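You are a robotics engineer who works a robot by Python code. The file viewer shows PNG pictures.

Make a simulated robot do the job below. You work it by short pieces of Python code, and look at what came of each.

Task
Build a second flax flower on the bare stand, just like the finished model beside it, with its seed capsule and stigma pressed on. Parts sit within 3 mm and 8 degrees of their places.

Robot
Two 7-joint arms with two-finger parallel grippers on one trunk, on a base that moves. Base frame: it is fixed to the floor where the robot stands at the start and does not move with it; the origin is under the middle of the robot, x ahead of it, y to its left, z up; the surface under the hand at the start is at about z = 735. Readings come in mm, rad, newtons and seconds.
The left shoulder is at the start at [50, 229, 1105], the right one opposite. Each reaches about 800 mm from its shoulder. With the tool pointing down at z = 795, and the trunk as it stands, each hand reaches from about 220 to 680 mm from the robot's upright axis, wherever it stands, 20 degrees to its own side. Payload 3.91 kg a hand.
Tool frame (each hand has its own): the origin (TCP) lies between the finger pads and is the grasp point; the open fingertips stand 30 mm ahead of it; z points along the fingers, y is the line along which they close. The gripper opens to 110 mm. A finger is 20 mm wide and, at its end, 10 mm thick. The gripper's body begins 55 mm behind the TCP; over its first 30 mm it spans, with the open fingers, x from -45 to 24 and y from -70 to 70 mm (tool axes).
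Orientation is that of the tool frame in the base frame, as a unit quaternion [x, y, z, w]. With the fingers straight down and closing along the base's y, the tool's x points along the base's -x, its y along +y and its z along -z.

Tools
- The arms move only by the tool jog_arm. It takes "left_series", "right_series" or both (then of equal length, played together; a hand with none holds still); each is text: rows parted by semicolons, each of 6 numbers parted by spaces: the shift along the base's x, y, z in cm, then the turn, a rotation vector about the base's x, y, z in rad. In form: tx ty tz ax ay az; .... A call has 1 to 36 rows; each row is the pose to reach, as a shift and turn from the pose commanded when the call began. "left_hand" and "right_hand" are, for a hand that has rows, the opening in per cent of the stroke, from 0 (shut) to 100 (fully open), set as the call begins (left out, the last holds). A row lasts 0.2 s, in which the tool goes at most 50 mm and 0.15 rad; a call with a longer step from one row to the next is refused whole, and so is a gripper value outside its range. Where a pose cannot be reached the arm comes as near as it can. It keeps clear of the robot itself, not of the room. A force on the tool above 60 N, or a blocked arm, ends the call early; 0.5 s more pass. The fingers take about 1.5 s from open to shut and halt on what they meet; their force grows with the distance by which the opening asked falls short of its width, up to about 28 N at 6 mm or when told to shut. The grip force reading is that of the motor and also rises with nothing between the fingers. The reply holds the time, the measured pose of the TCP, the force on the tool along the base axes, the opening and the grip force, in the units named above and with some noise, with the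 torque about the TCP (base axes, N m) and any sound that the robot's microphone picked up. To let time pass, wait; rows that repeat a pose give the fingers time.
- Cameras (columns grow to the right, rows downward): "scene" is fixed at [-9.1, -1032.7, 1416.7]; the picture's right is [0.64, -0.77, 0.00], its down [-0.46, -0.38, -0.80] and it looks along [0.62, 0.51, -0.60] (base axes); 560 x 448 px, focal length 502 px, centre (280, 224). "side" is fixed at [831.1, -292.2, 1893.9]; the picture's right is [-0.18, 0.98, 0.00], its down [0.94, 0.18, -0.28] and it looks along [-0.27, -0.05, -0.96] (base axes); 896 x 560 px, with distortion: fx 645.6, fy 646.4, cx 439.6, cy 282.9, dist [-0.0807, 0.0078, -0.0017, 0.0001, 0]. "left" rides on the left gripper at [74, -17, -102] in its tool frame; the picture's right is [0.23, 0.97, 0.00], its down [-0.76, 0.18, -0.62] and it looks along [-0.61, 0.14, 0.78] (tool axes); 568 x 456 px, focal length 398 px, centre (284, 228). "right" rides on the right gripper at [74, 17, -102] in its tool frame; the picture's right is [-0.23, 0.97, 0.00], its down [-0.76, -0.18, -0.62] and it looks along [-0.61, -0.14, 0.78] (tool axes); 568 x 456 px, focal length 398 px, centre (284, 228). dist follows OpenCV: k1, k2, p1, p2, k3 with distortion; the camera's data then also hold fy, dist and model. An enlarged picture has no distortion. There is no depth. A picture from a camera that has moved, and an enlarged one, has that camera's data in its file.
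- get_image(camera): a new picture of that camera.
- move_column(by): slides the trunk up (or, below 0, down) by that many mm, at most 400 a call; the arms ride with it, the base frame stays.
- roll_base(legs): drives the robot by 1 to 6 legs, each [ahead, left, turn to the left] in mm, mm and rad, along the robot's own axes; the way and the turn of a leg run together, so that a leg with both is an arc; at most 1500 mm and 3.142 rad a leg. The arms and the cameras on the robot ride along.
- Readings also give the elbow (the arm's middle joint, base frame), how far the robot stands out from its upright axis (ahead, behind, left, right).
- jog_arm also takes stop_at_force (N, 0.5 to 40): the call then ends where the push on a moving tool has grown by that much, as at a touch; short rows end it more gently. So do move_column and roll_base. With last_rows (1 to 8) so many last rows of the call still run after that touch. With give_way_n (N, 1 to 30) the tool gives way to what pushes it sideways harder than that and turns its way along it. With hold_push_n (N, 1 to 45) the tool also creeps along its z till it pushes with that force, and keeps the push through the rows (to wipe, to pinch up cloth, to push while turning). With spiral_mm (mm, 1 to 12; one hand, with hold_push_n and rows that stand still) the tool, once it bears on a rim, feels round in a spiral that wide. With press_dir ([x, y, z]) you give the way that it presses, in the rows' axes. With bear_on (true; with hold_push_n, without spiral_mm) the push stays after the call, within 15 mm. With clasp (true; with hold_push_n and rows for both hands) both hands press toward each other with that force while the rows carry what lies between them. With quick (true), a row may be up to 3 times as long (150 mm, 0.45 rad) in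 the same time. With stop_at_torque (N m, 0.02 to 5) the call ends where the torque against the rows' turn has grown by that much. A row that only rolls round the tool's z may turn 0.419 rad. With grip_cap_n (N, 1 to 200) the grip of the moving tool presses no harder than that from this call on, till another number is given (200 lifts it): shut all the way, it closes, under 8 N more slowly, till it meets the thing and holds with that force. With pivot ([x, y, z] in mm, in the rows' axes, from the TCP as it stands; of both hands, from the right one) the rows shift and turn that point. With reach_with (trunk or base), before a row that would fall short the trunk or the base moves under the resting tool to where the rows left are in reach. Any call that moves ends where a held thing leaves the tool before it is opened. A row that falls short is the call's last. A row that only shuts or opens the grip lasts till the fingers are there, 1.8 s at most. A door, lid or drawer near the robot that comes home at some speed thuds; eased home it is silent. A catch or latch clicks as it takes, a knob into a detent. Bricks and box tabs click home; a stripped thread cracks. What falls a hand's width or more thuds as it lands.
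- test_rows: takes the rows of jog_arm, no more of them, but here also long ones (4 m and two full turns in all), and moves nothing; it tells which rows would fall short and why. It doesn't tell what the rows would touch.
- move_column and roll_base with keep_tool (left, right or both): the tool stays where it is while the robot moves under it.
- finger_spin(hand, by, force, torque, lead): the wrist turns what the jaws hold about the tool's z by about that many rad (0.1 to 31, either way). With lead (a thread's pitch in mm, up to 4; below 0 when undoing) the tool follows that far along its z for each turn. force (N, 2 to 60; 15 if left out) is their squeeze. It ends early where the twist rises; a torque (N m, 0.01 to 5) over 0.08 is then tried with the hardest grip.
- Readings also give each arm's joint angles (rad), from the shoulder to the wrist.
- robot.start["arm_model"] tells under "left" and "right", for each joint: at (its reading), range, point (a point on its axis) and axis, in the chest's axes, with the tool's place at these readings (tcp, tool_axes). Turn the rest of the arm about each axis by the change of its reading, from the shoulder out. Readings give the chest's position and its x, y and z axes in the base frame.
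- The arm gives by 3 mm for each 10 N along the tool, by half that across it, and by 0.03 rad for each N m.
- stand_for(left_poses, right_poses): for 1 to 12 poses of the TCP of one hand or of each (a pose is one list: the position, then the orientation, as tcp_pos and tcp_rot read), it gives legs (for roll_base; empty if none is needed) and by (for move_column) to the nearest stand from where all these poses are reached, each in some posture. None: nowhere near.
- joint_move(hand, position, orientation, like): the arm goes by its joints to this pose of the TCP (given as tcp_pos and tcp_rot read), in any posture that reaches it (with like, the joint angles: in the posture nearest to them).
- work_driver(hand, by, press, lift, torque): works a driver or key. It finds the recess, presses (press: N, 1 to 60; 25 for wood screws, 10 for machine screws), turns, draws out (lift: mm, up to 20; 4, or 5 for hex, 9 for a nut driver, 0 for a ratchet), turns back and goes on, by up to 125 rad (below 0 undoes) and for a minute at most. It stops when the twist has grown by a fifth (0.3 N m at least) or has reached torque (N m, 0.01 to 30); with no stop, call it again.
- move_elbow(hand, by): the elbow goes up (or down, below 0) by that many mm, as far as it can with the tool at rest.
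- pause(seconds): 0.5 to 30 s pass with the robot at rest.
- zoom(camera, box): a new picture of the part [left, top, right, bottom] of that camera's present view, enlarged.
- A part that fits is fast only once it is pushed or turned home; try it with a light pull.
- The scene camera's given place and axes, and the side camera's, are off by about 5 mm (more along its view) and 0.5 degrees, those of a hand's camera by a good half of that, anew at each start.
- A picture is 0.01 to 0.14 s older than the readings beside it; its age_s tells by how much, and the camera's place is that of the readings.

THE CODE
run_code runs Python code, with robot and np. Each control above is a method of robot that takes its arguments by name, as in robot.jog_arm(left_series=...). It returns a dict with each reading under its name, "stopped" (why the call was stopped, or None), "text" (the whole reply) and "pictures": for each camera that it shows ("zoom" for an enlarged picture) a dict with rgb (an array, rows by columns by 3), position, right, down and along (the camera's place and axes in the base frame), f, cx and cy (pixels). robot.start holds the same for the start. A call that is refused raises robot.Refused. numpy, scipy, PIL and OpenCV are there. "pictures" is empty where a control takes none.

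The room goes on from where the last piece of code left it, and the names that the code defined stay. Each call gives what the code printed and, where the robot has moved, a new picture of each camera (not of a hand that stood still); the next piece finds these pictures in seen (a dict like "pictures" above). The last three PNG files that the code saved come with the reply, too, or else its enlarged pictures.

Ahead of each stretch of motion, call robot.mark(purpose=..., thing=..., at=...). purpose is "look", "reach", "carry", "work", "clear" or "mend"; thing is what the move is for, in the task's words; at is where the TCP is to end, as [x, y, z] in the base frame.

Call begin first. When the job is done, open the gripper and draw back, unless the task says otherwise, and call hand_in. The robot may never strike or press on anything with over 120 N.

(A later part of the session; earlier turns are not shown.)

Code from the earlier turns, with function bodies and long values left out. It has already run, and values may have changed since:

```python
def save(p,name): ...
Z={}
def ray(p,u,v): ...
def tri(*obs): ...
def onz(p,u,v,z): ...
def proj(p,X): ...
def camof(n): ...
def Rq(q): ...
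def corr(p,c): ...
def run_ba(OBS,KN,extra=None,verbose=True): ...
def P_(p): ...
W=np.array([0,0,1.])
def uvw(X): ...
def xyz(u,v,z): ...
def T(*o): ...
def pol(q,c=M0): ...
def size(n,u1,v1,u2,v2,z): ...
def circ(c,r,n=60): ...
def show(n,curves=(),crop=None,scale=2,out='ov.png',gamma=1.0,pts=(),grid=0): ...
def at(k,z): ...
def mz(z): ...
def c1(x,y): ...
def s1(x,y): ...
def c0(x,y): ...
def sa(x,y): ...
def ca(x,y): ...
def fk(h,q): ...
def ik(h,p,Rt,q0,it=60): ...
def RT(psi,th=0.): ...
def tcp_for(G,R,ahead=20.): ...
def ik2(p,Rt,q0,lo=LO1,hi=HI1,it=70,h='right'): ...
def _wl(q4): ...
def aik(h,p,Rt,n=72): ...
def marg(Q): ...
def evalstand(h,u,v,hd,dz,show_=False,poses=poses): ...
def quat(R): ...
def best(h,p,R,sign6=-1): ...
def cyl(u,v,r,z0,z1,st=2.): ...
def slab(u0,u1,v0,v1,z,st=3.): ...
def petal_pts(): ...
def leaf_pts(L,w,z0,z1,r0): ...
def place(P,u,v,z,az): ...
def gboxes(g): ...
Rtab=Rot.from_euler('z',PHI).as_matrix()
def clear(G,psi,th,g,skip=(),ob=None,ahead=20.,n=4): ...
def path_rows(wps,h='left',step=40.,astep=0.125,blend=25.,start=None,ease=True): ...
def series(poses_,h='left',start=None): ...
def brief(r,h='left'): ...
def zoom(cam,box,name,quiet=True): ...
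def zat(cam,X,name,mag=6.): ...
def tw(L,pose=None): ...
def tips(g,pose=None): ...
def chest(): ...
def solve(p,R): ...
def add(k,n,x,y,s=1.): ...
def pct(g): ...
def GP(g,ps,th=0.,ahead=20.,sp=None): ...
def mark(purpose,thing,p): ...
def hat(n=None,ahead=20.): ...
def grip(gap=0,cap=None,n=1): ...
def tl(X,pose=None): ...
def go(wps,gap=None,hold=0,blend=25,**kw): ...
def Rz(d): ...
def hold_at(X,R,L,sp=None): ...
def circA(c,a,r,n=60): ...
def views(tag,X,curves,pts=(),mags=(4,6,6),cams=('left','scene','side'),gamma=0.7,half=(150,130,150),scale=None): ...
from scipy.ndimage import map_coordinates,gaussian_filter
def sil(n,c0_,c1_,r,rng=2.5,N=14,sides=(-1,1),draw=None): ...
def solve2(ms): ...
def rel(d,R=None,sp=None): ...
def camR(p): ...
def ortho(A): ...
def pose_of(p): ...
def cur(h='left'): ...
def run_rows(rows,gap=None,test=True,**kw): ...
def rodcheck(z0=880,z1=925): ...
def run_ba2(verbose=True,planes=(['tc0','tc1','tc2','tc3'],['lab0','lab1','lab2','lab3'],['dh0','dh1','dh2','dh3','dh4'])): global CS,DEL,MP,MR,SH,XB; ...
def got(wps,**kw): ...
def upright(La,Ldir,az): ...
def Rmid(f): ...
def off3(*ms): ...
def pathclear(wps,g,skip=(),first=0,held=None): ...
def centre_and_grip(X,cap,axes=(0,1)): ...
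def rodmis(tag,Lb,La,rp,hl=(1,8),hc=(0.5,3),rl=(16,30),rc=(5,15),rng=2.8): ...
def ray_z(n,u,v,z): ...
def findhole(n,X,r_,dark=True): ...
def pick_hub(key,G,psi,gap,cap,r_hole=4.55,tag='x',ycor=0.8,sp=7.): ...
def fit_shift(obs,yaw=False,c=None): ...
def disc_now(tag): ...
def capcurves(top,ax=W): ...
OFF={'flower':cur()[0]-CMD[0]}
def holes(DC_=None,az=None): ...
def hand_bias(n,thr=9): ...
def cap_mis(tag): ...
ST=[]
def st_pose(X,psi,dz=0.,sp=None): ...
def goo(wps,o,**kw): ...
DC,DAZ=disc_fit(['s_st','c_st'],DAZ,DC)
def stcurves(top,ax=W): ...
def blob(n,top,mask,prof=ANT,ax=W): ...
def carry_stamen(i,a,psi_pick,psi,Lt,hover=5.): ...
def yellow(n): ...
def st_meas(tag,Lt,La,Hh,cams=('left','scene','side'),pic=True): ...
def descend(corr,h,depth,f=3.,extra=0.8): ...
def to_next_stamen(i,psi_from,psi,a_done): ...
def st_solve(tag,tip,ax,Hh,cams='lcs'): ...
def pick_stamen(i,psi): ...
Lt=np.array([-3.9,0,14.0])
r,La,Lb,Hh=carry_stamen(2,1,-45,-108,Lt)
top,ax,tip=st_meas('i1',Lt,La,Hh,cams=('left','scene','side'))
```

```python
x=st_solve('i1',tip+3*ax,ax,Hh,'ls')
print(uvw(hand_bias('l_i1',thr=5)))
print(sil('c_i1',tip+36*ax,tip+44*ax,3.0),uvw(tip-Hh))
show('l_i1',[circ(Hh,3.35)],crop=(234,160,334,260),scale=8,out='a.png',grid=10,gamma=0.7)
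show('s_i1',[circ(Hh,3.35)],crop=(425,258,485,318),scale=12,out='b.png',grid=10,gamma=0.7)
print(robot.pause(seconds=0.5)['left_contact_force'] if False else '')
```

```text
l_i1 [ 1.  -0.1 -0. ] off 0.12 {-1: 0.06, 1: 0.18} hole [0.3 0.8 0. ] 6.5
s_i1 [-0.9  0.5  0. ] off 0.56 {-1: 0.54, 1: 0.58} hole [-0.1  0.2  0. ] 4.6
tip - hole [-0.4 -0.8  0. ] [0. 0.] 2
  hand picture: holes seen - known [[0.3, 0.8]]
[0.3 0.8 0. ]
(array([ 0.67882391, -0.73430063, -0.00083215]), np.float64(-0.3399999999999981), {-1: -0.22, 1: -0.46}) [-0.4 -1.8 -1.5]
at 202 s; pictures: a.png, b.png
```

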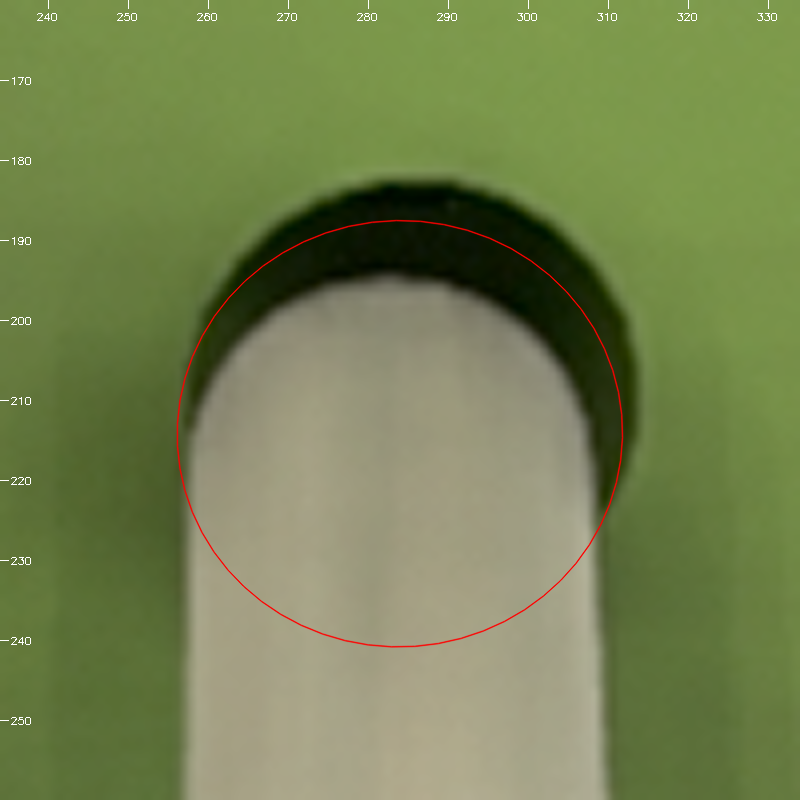

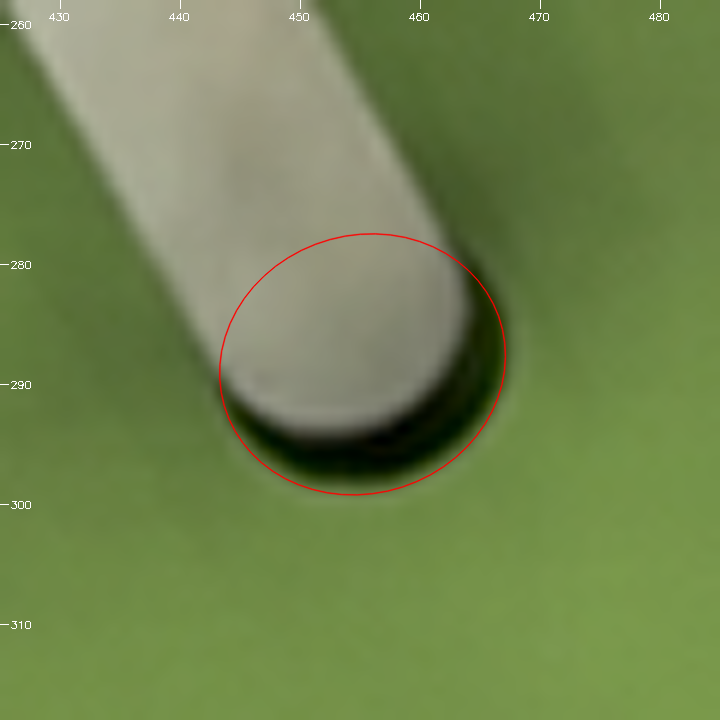

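```python
c_=xyz(0.4,0.85,0)
zs=[0.8,0.5,-0.5,-1.5,-2.5,-3.5,-5,-7,-9,-11,-13,-14.2]
rows=[rel(c_+z*W) for z in zs]
r=run_rows(rows+rows[-1:],stop_at_force=3.)
top,ax,tip=st_meas('i1',Lt,La,Hh,cams=('left','scene','side'))
```

```text
t 204.8 rows 13  tcp [ 610.5 -458.5  980.4] F(uvz) [-0.3 -0.2  0. ] gap 11.1 grip 12.4 q [ 1.43  0.37 -1.46  1.72  1.45 -1.64 -0.2 ]
   off last row [ 2.6 -1.9  0.7] deg [0.01 0.15 0.03] reading-settled [-2.  -1.7  0.2]
pred tip - hole [  0.1  -0.8 -15. ]
l_i1 crop None scale 2 mm/px 0.112
c_i1 crop (150, 93, 410, 353) scale 3 mm/px 0.256
s_i1 crop (301, 132, 601, 432) scale 3 mm/px 0.281
at 205 s; pictures: scene, left, side, v_left.png, v_scene.png, v_side.png
```

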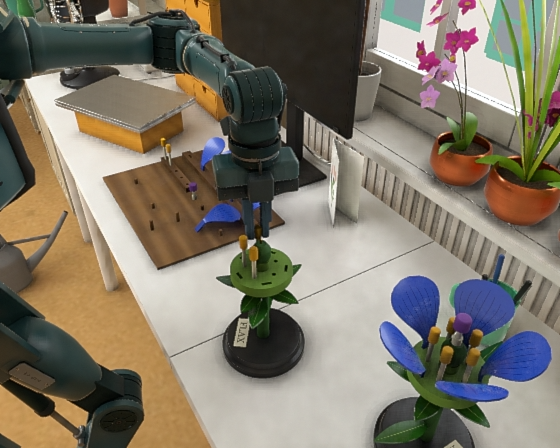

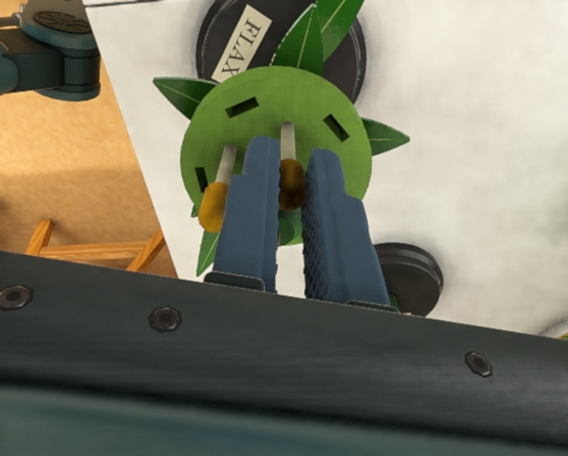

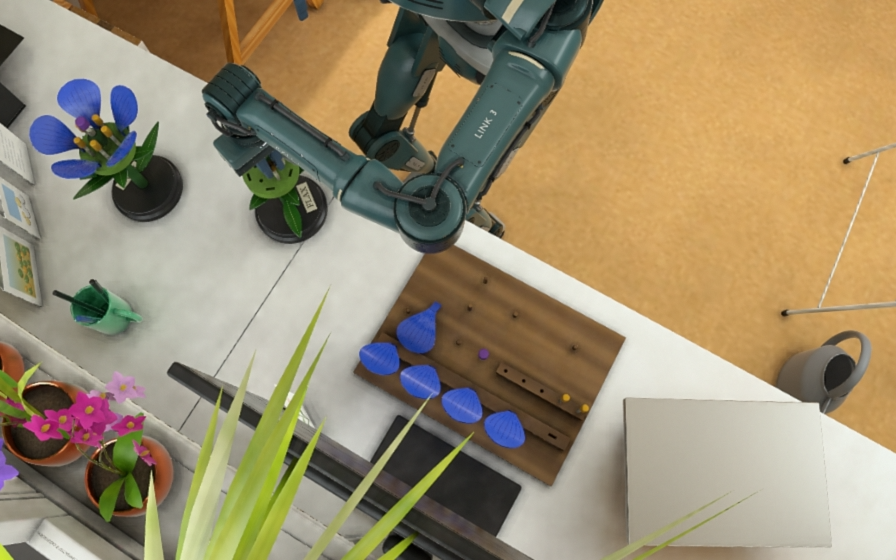

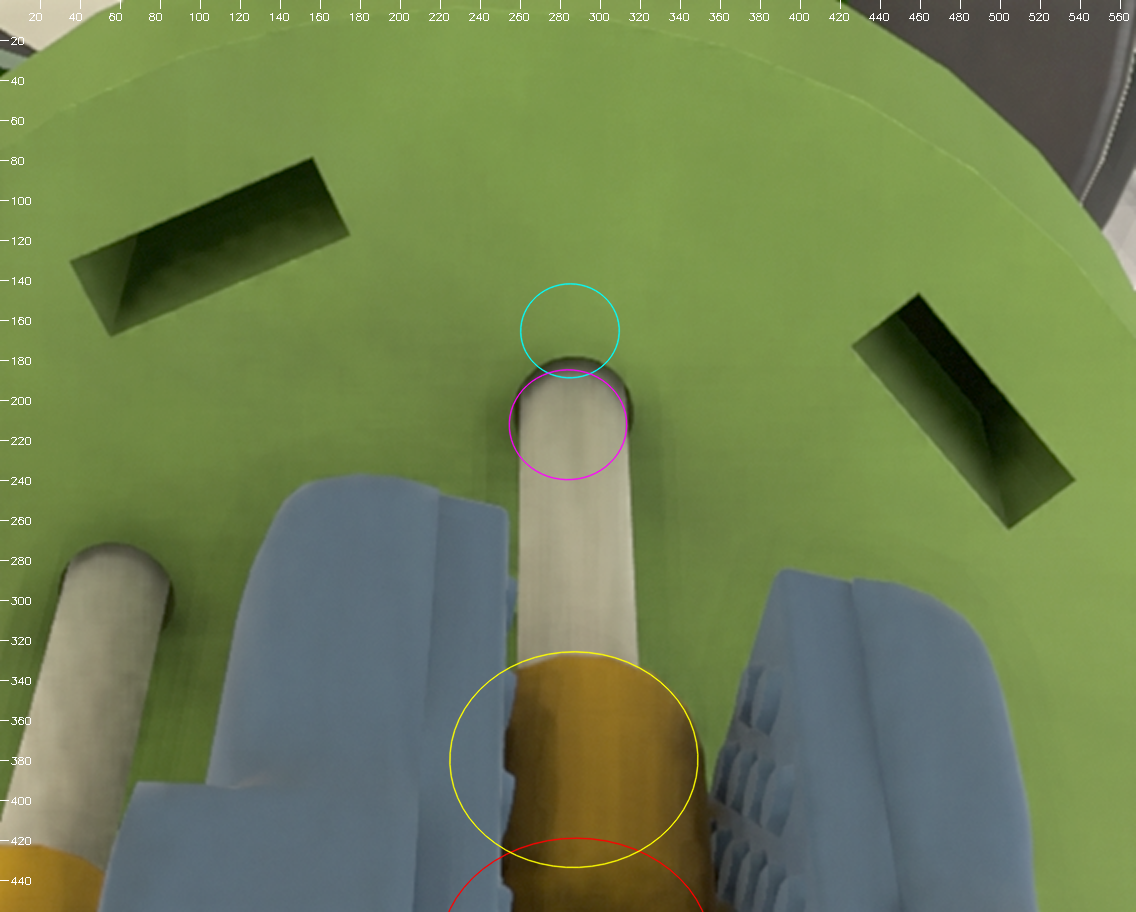

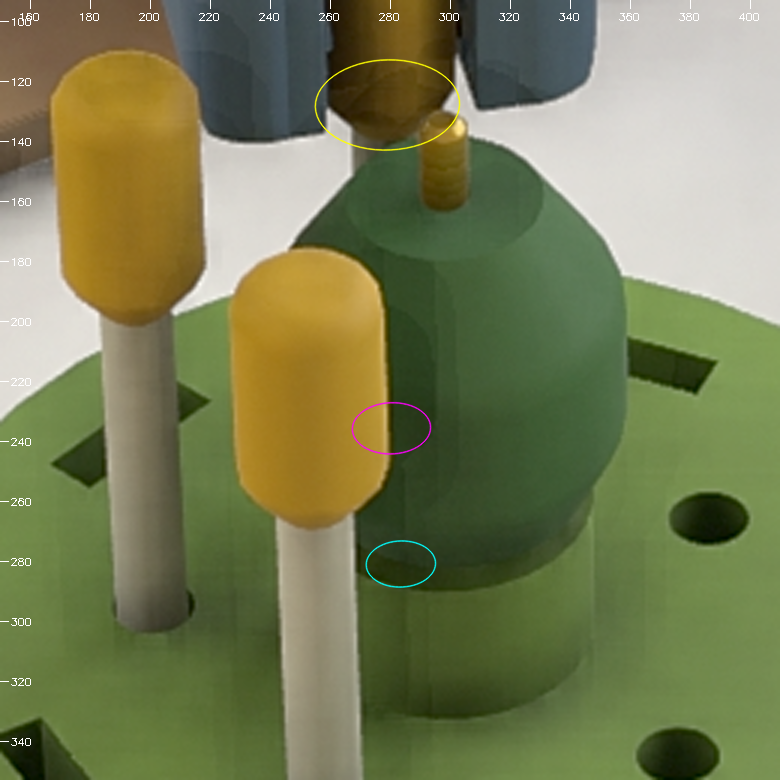

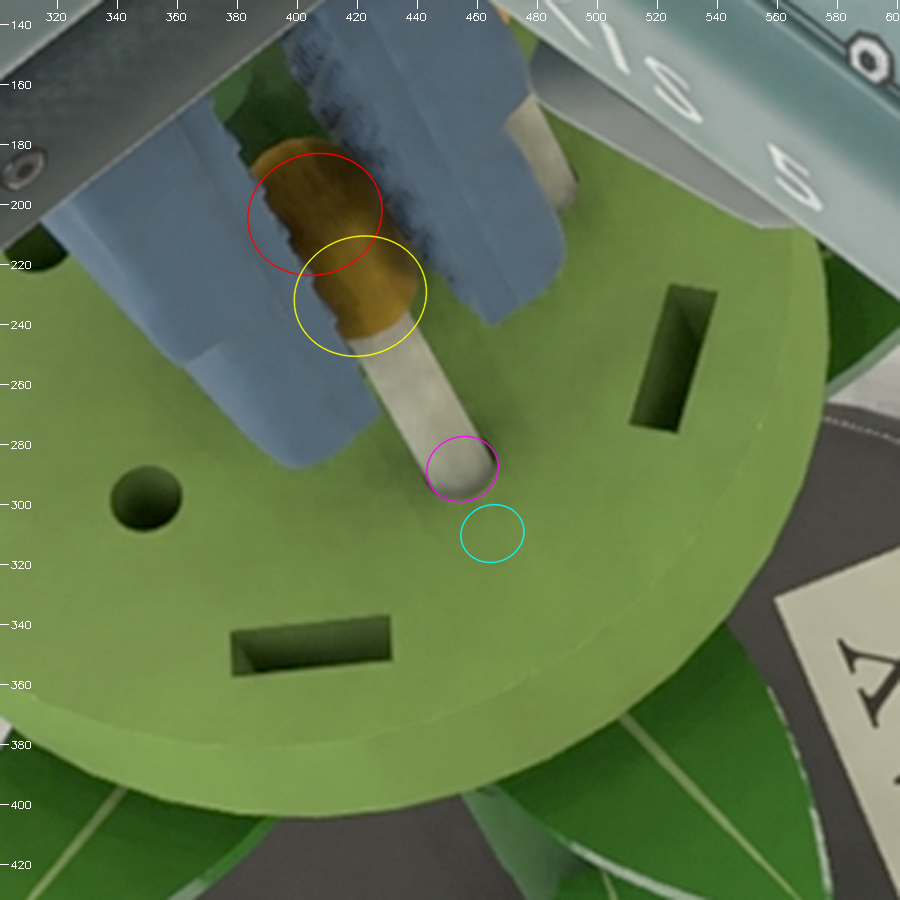

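```python
def yellow(n):
    a=np.asarray(Z[n]['rgb'],float);return (a[...,2]<0.30*a[...,0])&(a[...,0]>70)&(a[...,1]>0.6*a[...,0])&(a[...,0]>1.1*a[...,1])
for n in ('l_h0','l_h1'): print(blob(n,ST[2],yellow(n)))
r=to_next_stamen(3,-108,-90,1)
zat('scene',DC+25*W,'c_a',5);zat('side',DC+25*W,'s_a',6)
show('s_a',sum([stcurves(holes()[k]+55.9*W) for k in (1,2,3)],[]),scale=1,out='c.png')
Lt=pick_stamen(3,-90)
```

```text
(array([0.83673922, 0.02677954, 0.        ]), np.float64(1.03))
(array([55.91758739, 94.72053924,  0.        ]), np.float64(0.0))
t 205.4 stopped None tcp [ 608.4 -460.1  980.5] F [-1.2, 0.2, 0.3] gap 20.9 grip 0.0 q [ 1.43  0.37 -1.46  1.72  1.45 -1.64 -0.2 ]
(21, [(15.6, 'st3', 'tip', 20), (22.1, 'st4', 'tip', 20), (26.2, 'fst1', 'tip', 2), (27.8, 'fst2', 'tip', 2), (38.1, 'fcap', 'tip', 2)])
t 210.2 rows 22  tcp [678.  132.2 859. ] F(uvz) [ 0.1 -0.8  0. ] gap 24.0 grip 0.1 q [ 1.01  1.66 -1.52  1.48  1.68 -1.06 -1.44]
   off last row [ 2.1 -0.9  2.2] deg [ 0.05 -0.06 -0.03] reading-settled [-0.8 -1.8  0.8]
seen - mapped [0.6 0.1 0. ] area 1.04
t 212.1 rows 5  tcp [677.3 131.6 824.7] F(uvz) [-0.1 -0.1  0.3] gap 24.0 grip 0.1 q [ 0.96  1.61 -1.57  1.42  1.71 -0.98 -1.46]
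   off last row [ 1.7 -1.5  1.6] deg [-0.2   0.02  0.08] reading-settled [-0.9 -1.6  0.9]
head in tool [-3.8  1.1 12.4] 0.96
t 213.5 rows 3  tcp [678.3 132.  824.4] F(uvz) [0.1 0.  0.4] gap 10.8 grip 12.7 q [ 0.96  1.6  -1.57  1.41  1.72 -0.98 -1.47]
   off last row [ 1.5 -1.1  1.3] deg [-0.18  0.09  0.08] reading-settled [-1.  -1.6  2. ]
at 214 s; pictures: scene, left, side, c.png, a.png, b.png
```

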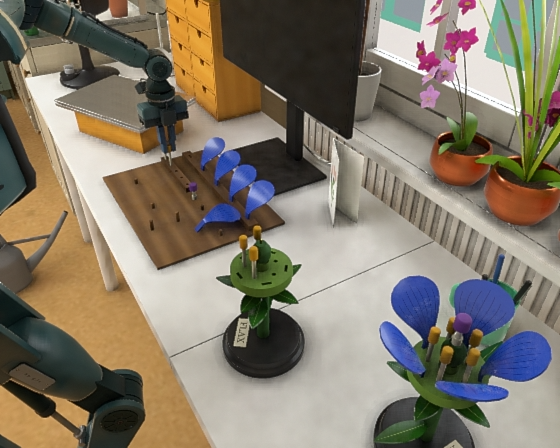

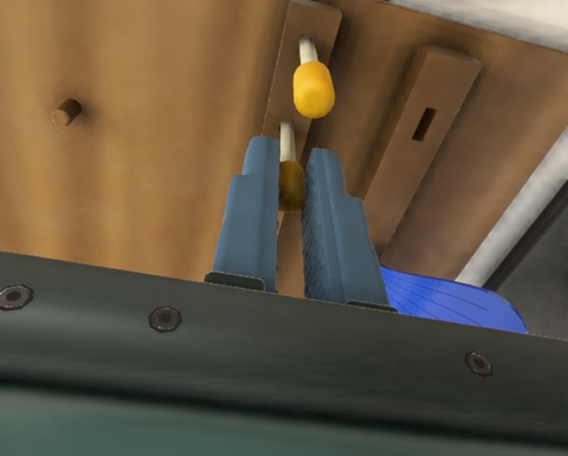

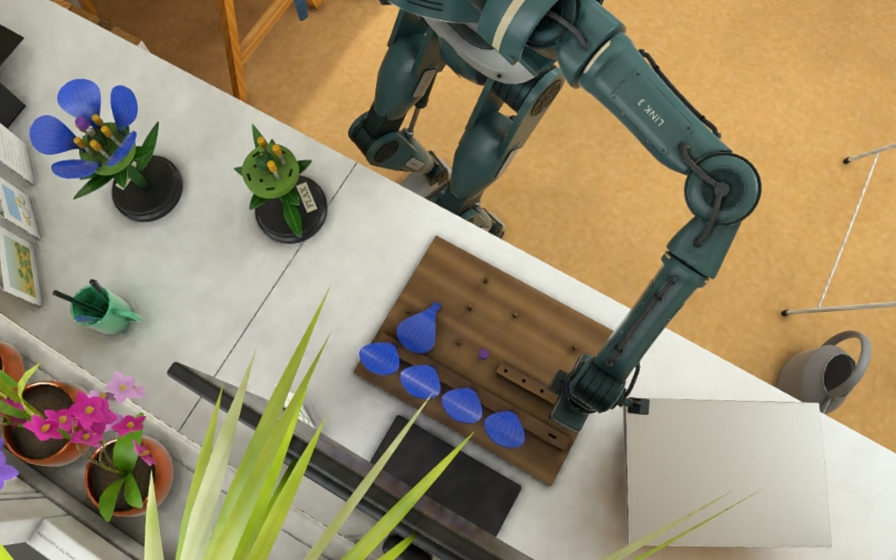

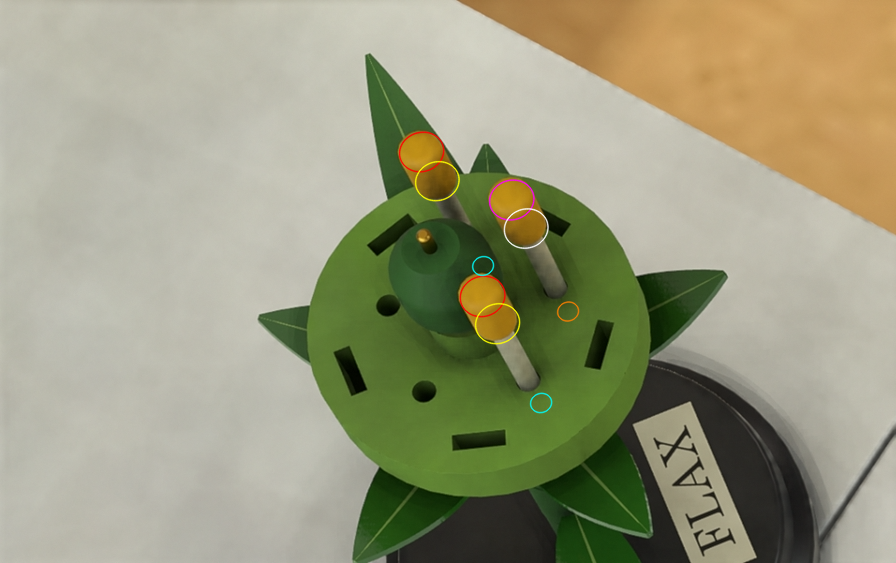

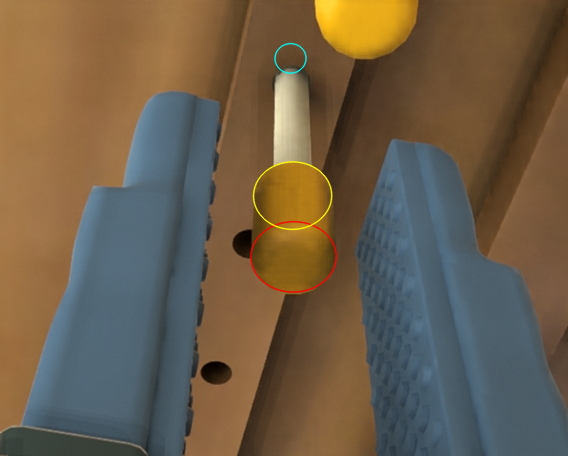

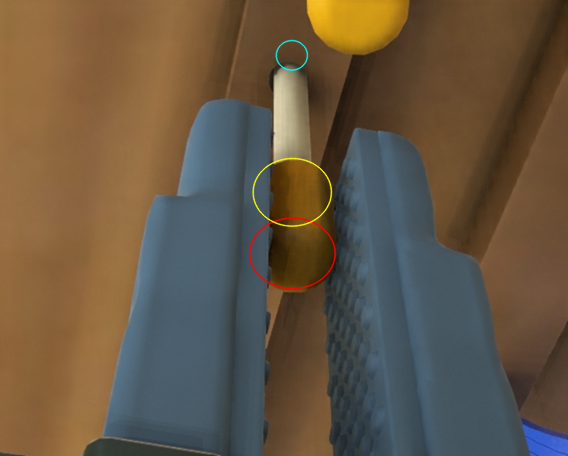

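```python
def slot_c(k,DC_=None,az=None): 
    a=(DAZ if az is None else az)+36+72*k;Rr=Rtab@Rz(a);return (DC if DC_ is None else DC_)+37*Rr[:,0],Rr
def rect(C,Rr,a=2.3,b=7.42): return C+np.array([[-a,-b,0],[a,-b,0],[a,b,0],[-a,b,0],[-a,-b,0]])@Rr.T
def findslot(n,C,Rr,a=2.3,b=7.42,rng=3.0):
    p=P_(n);im=gaussian_filter(np.asarray(p['rgb'],float).sum(2),1.0)
    P=[];N=[]
    for s in (-1,1):
        for t in np.linspace(-b+.6,b-.6,14): P.append([s*a,t,0]);N.append([s,0,0])
        for t in np.linspace(-a+.5,a-.5,7): P.append([t,s*b,0]);N.append([0,s,0])
    P=np.array(P)@Rr.T;N=np.array(N,float)@Rr.T
    def sc(dx,dy):
        Cc=C+[dx,dy,0];A=proj(p,Cc+P+0.35*N)-0.5;B=proj(p,Cc+P-0.35*N)-0.5
        v=map_coordinates(im,[A[:,1],A[:,0]],order=1,mode='nearest')-map_coordinates(im,[B[:,1],B[:,0]],order=1,mode='nearest')
        return np.mean(np.sign(v)*np.sqrt(np.abs(v)))
    g=np.arange(-rng,rng+.01,0.25);S_=np.array([[sc(x,y) for y in g] for x in g]);i,j=np.unravel_index(S_.argmax(),S_.shape)
    g2=np.arange(-0.25,0.26,0.05);S2=np.array([[sc(g[i]+x,g[j]+y) for y in g2] for x in g2]);k,l=np.unravel_index(S2.argmax(),S2.shape)
    return C+[g[i]+g2[k],g[j]+g2[l],0],round(float(S2.max()),1)
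def disc_fit2(names_,thr=9.,ks=range(5)):
    ob=[]
    for n in names_:
        for k in ks:
            C,Rr=slot_c(k);H,s=findslot(n,C,Rr,rng=2.)
            if s>thr: ob.append((n,C,*proj(n,H)));print('  ',n,k,uvw(H-C)[:2],s)
    x,e=fit_shift(ob,True,DC);print(len(ob),'disc centre',uvw(DC+x[:3]),'az',round(DAZ+x[3],2),'res',np.abs(e).max());return DC+x[:3],DAZ+x[3]
print(uvw(DC),DAZ)
DCn,DAZn=disc_fit2(['c_a','s_a'])
print(uvw(DCn-DC))
```

```text
[ 601.3 -485.2  911.4] 0.10218754047331577
   c_a 2 [-0.2 -0.4] 10.4
   c_a 3 [-0.1 -0.4] 12.0
   c_a 4 [ 0.1 -0.3] 12.4
   s_a 0 [-0.1 -0.4] 11.8
   s_a 1 [-0.2 -0.5] 11.4
   s_a 3 [ 0.  -0.6] 10.9
   s_a 4 [ 0.  -0.5] 12.2
7 disc centre [ 601.2 -485.7  911.4] az 0.22 res 0.13
[-0.1 -0.5  0.1]
at 214 s; pictures: none, as the robot has not moved
```

```python
DC,DAZ=DCn,DAZn
OFF['flower']=xyz(2.1,-2.2,0.3)
r,La,Lb,Hh=carry_stamen(3,0,-90,-180,Lt,hover=4.)
top,ax,tip=st_meas('h0',Lt,La,Hh)
x=st_solve('h0',tip,ax,Hh)
```

```text
(24, [(3.6, 'fdisc', 'part', 23), (4.0, 'fcap', 'part', 21), (4.7, 'fst1', 'tip', 23), (14.4, 'rod', 'part', 21), (24.0, 'stem', 'part', 23)])
t 218.7 rows 25  tcp [ 629.4 -483.9  999.9] F(uvz) [-0.8 -0.2 -0.5] gap 10.7 grip 13.2 q [ 1.48  0.29 -1.47  1.56  1.5  -1.65 -1.53]
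   off last row [ 1.5 -0.5  2.4] deg [0.18 0.36 0.  ] reading-settled [-0.9 -2.   0.4]
pred tip - hole [-1.1  2.   6.1]
l_h0 crop None scale 2 mm/px 0.122
c_h0 crop (149, 94, 409, 354) scale 3 mm/px 0.253
s_h0 crop (302, 132, 602, 432) scale 3 mm/px 0.282
l_h0 [ 0.2 -1.  -0. ] off 0.00 {-1: -0.06, 1: 0.06} hole [-0.8  1.7  0. ] 6.5
c_h0 [ 0.9 -0.5 -0. ] off 2.12 {-1: 2.02, 1: 2.22} hole [0. 0. 0.] 11.4
s_h0 [-0.9  0.5  0. ] off -2.08 {-1: -2.1, 1: -2.06} hole [0.1 0.2 0. ] 5.8
tip - hole [0.4 0.5 0. ] [ 0. -0. -0.] 3
at 219 s; pictures: scene, left, side, v_left.png, v_scene.png, v_side.png
```

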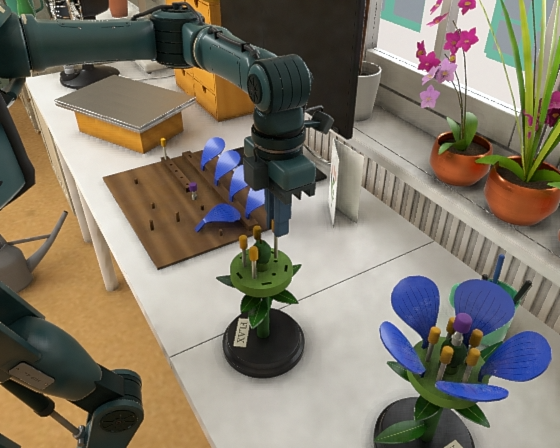

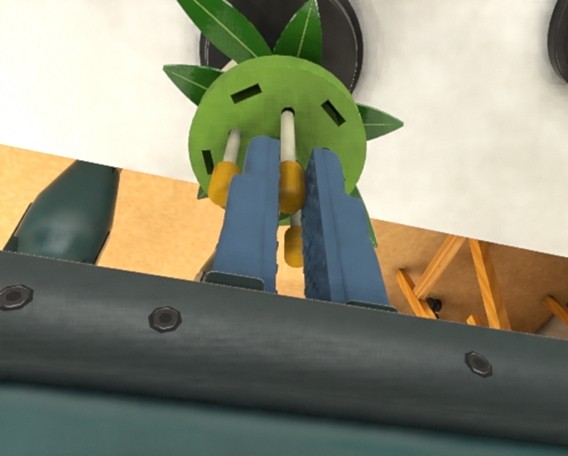

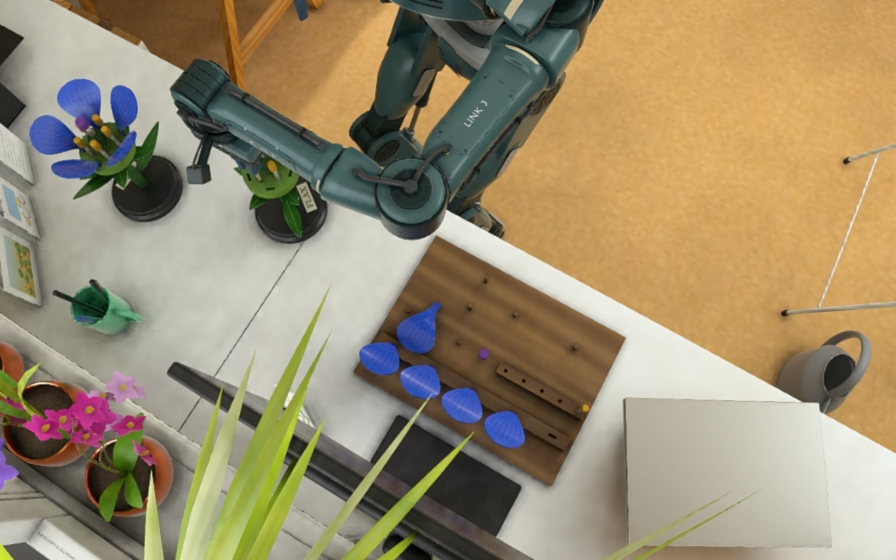

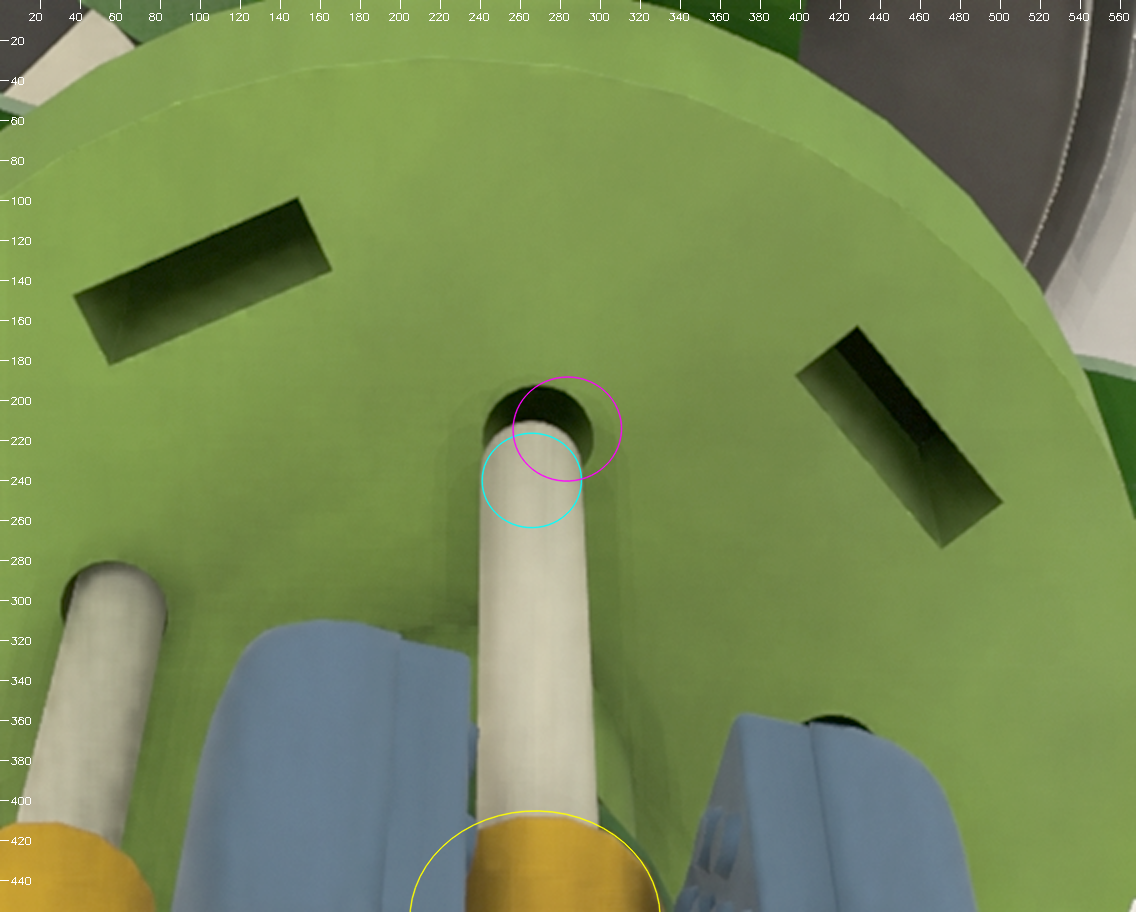

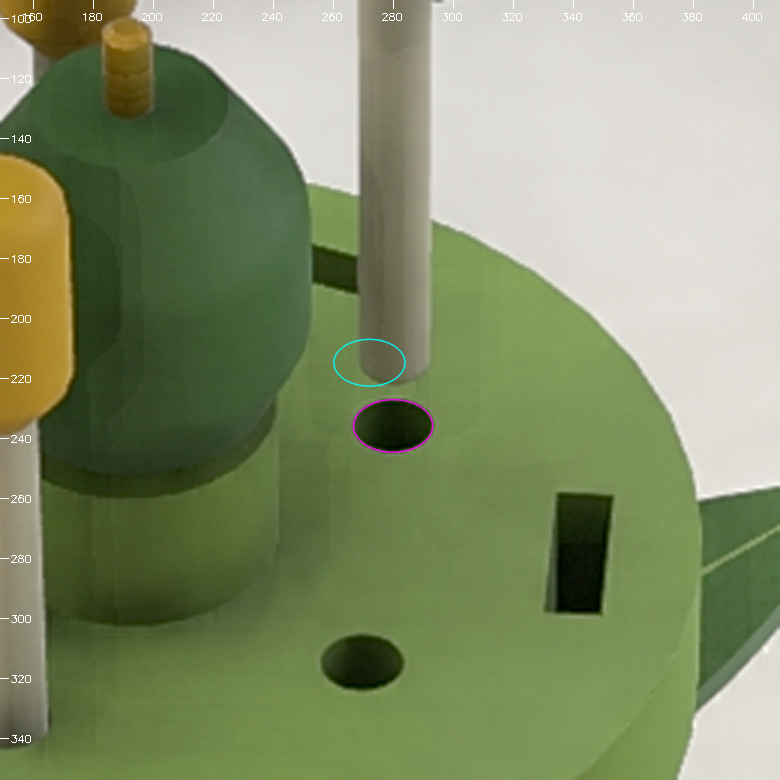

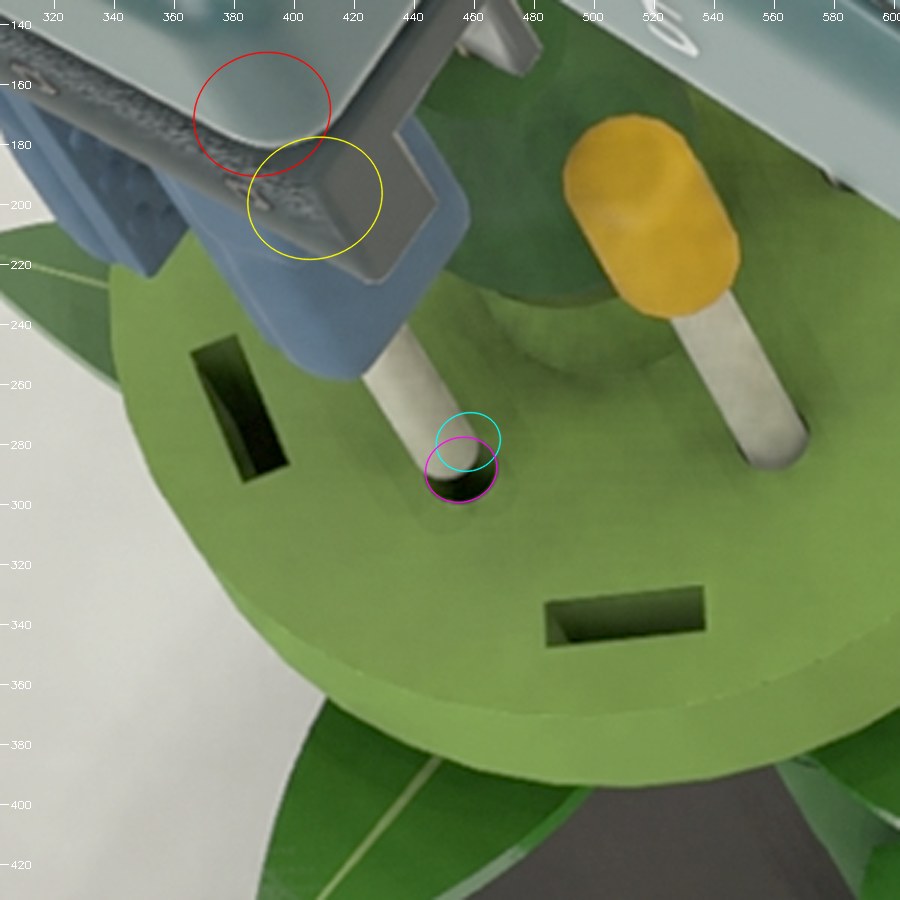

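```python
r=descend(-x,5.9,14,extra=0.3)
top,ax,tip=st_meas('i0',Lt,La,Hh,cams=('left','scene'))
```

```text
t 221.7 rows 14  tcp [ 628.8 -486.6  978.6] F(uvz) [-0.8  0.4  0. ] gap 10.7 grip 12.6 q [ 1.45  0.29 -1.48  1.56  1.46 -1.62 -1.53]
   off last row [ 1.2 -2.7  1.3] deg [0.06 0.25 0.14] reading-settled [-1.3  0.6 -0.7]
pred tip - hole [ -1.6  -1.  -15.2]
l_i0 crop None scale 2 mm/px 0.111
c_i0 crop (149, 94, 409, 354) scale 3 mm/px 0.253
at 222 s; pictures: scene, left, side, v_left.png, v_scene.png
```

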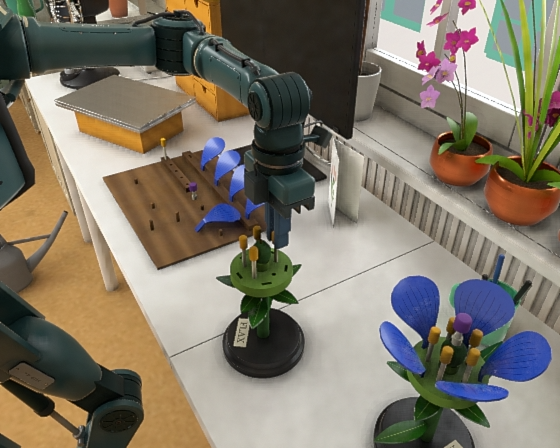

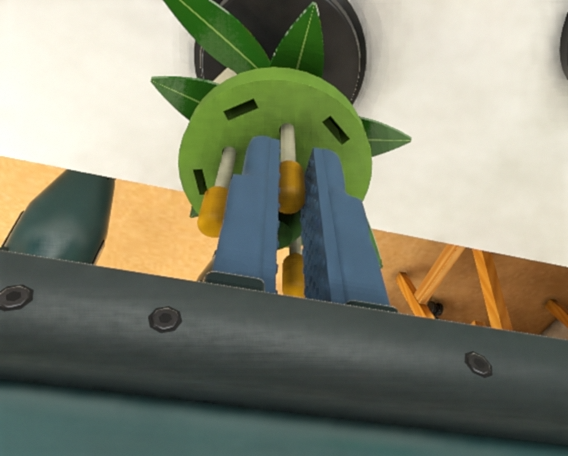

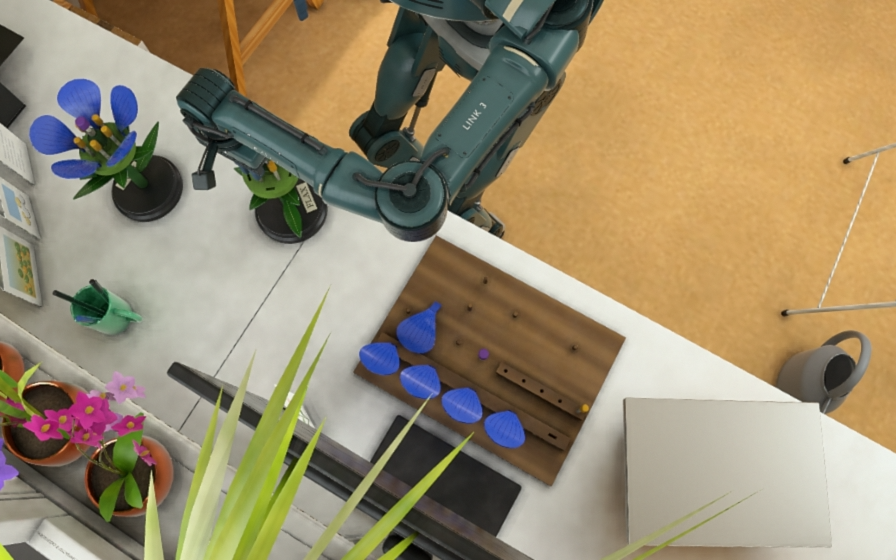

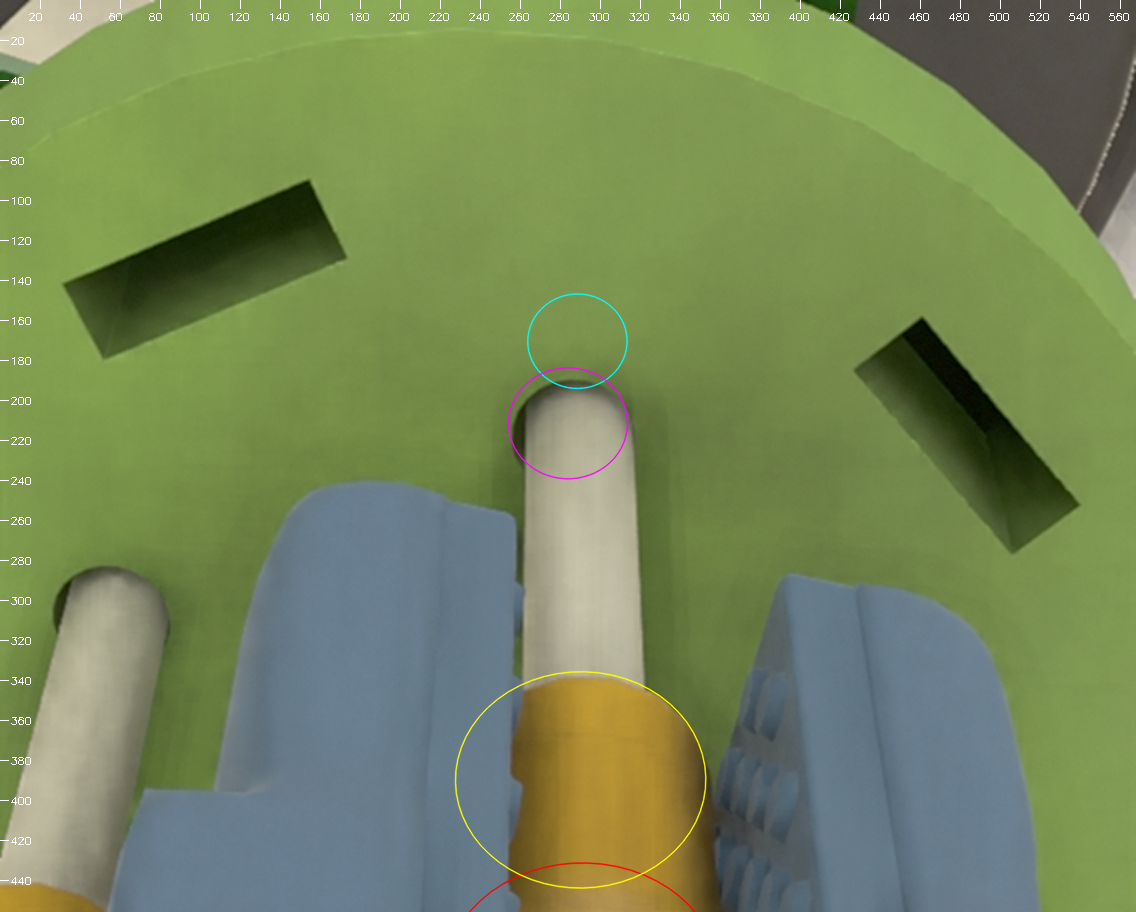

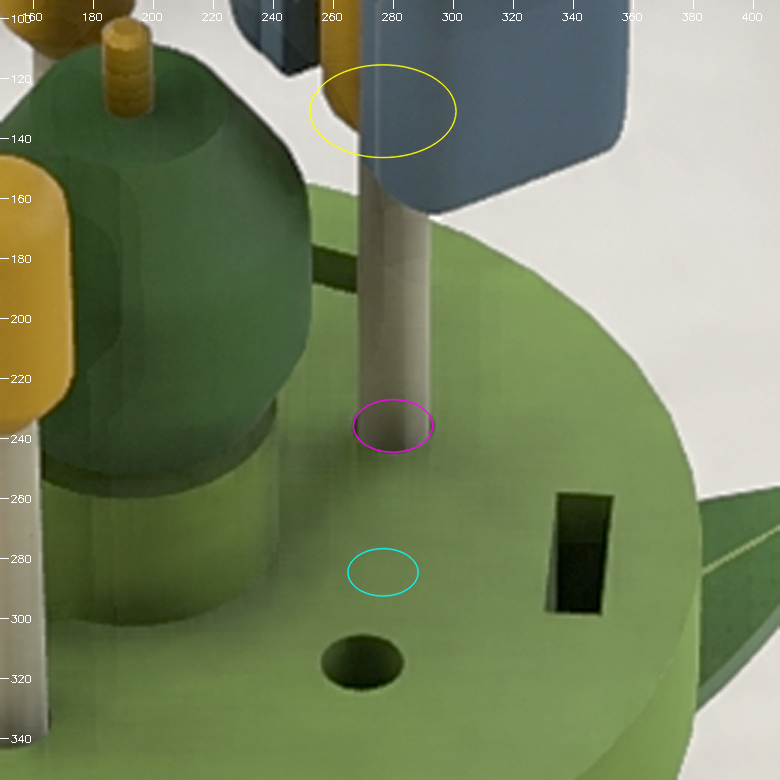

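```python
r=to_next_stamen(4,-180,-135,0)
zat('scene',DC+25*W,'c_a',5);zat('side',DC+25*W,'s_a',6)
show('s_a',sum([stcurves(holes()[k]+55.9*W)[:2] for k in (0,1,2,3)],[]),scale=1,out='c.png')
Lt=pick_stamen(4,-135)
DCn,DAZn=disc_fit2(['c_a','s_a'])
```

```text
t 222.3 stopped None tcp [ 627.5 -486.   978. ] F [-0.2, -0.3, 0.1] gap 20.7 grip 0.2 q [ 1.45  0.29 -1.48  1.56  1.46 -1.62 -1.53]
(23, [(15.8, 'st4', 'tip', 22), (22.1, 'fst0', 'tip', 2), (22.3, 'fst1', 'tip', 2), (30.5, 'fcap', 'tip', 2), (35.9, 'book', 'tip', 22)])
t 227.6 rows 24  tcp [680.7 164.7 856.2] F(uvz) [ 0.8  0.4 -0.3] gap 23.9 grip 0.1 q [ 1.    1.65 -1.53  1.35  1.75 -1.07 -2.36]
   off last row [ 1.5 -2.9 -0.9] deg [-0.12  0.19  0.22] reading-settled [-1.1 -0.9  2.1]
seen - mapped [0.9 0.7 0. ] area 0.98
t 229.4 rows 5  tcp [682.2 167.4 826.2] F(uvz) [ 0.1  0.3 -0.3] gap 23.9 grip 0.1 q [ 0.95  1.6  -1.57  1.29  1.78 -0.99 -2.38]
   off last row [ 2.3 -2.9 -0.2] deg [ 0.28  0.09 -0.09] reading-settled [-2.1 -1.8  2.2]
head in tool [-5.2 -0.5 13.6] 0.87
t 230.6 stopped None tcp [679.8 167.  828. ] F [0.5, 0.3, -0.8] gap 11.1 grip 13.4 q [ 0.95  1.6  -1.57  1.29  1.78 -0.99 -2.39]
   c_a 2 [-0.1  0.1] 10.4
   c_a 3 [-0. -0.] 11.8
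   c_a 4 [ 0.1 -0. ] 12.3
   s_a 0 [0.1 0.1] 11.4
   s_a 1 [-0.   0.2] 11.1
   s_a 3 [0.1 0. ] 10.9
   s_a 4 [0.1 0.1] 12.0
7 disc centre [ 601.2 -485.6  911.3] az 0.23 res 0.15
at 231 s; pictures: scene, left, side, c.png, a.png, b.png
```

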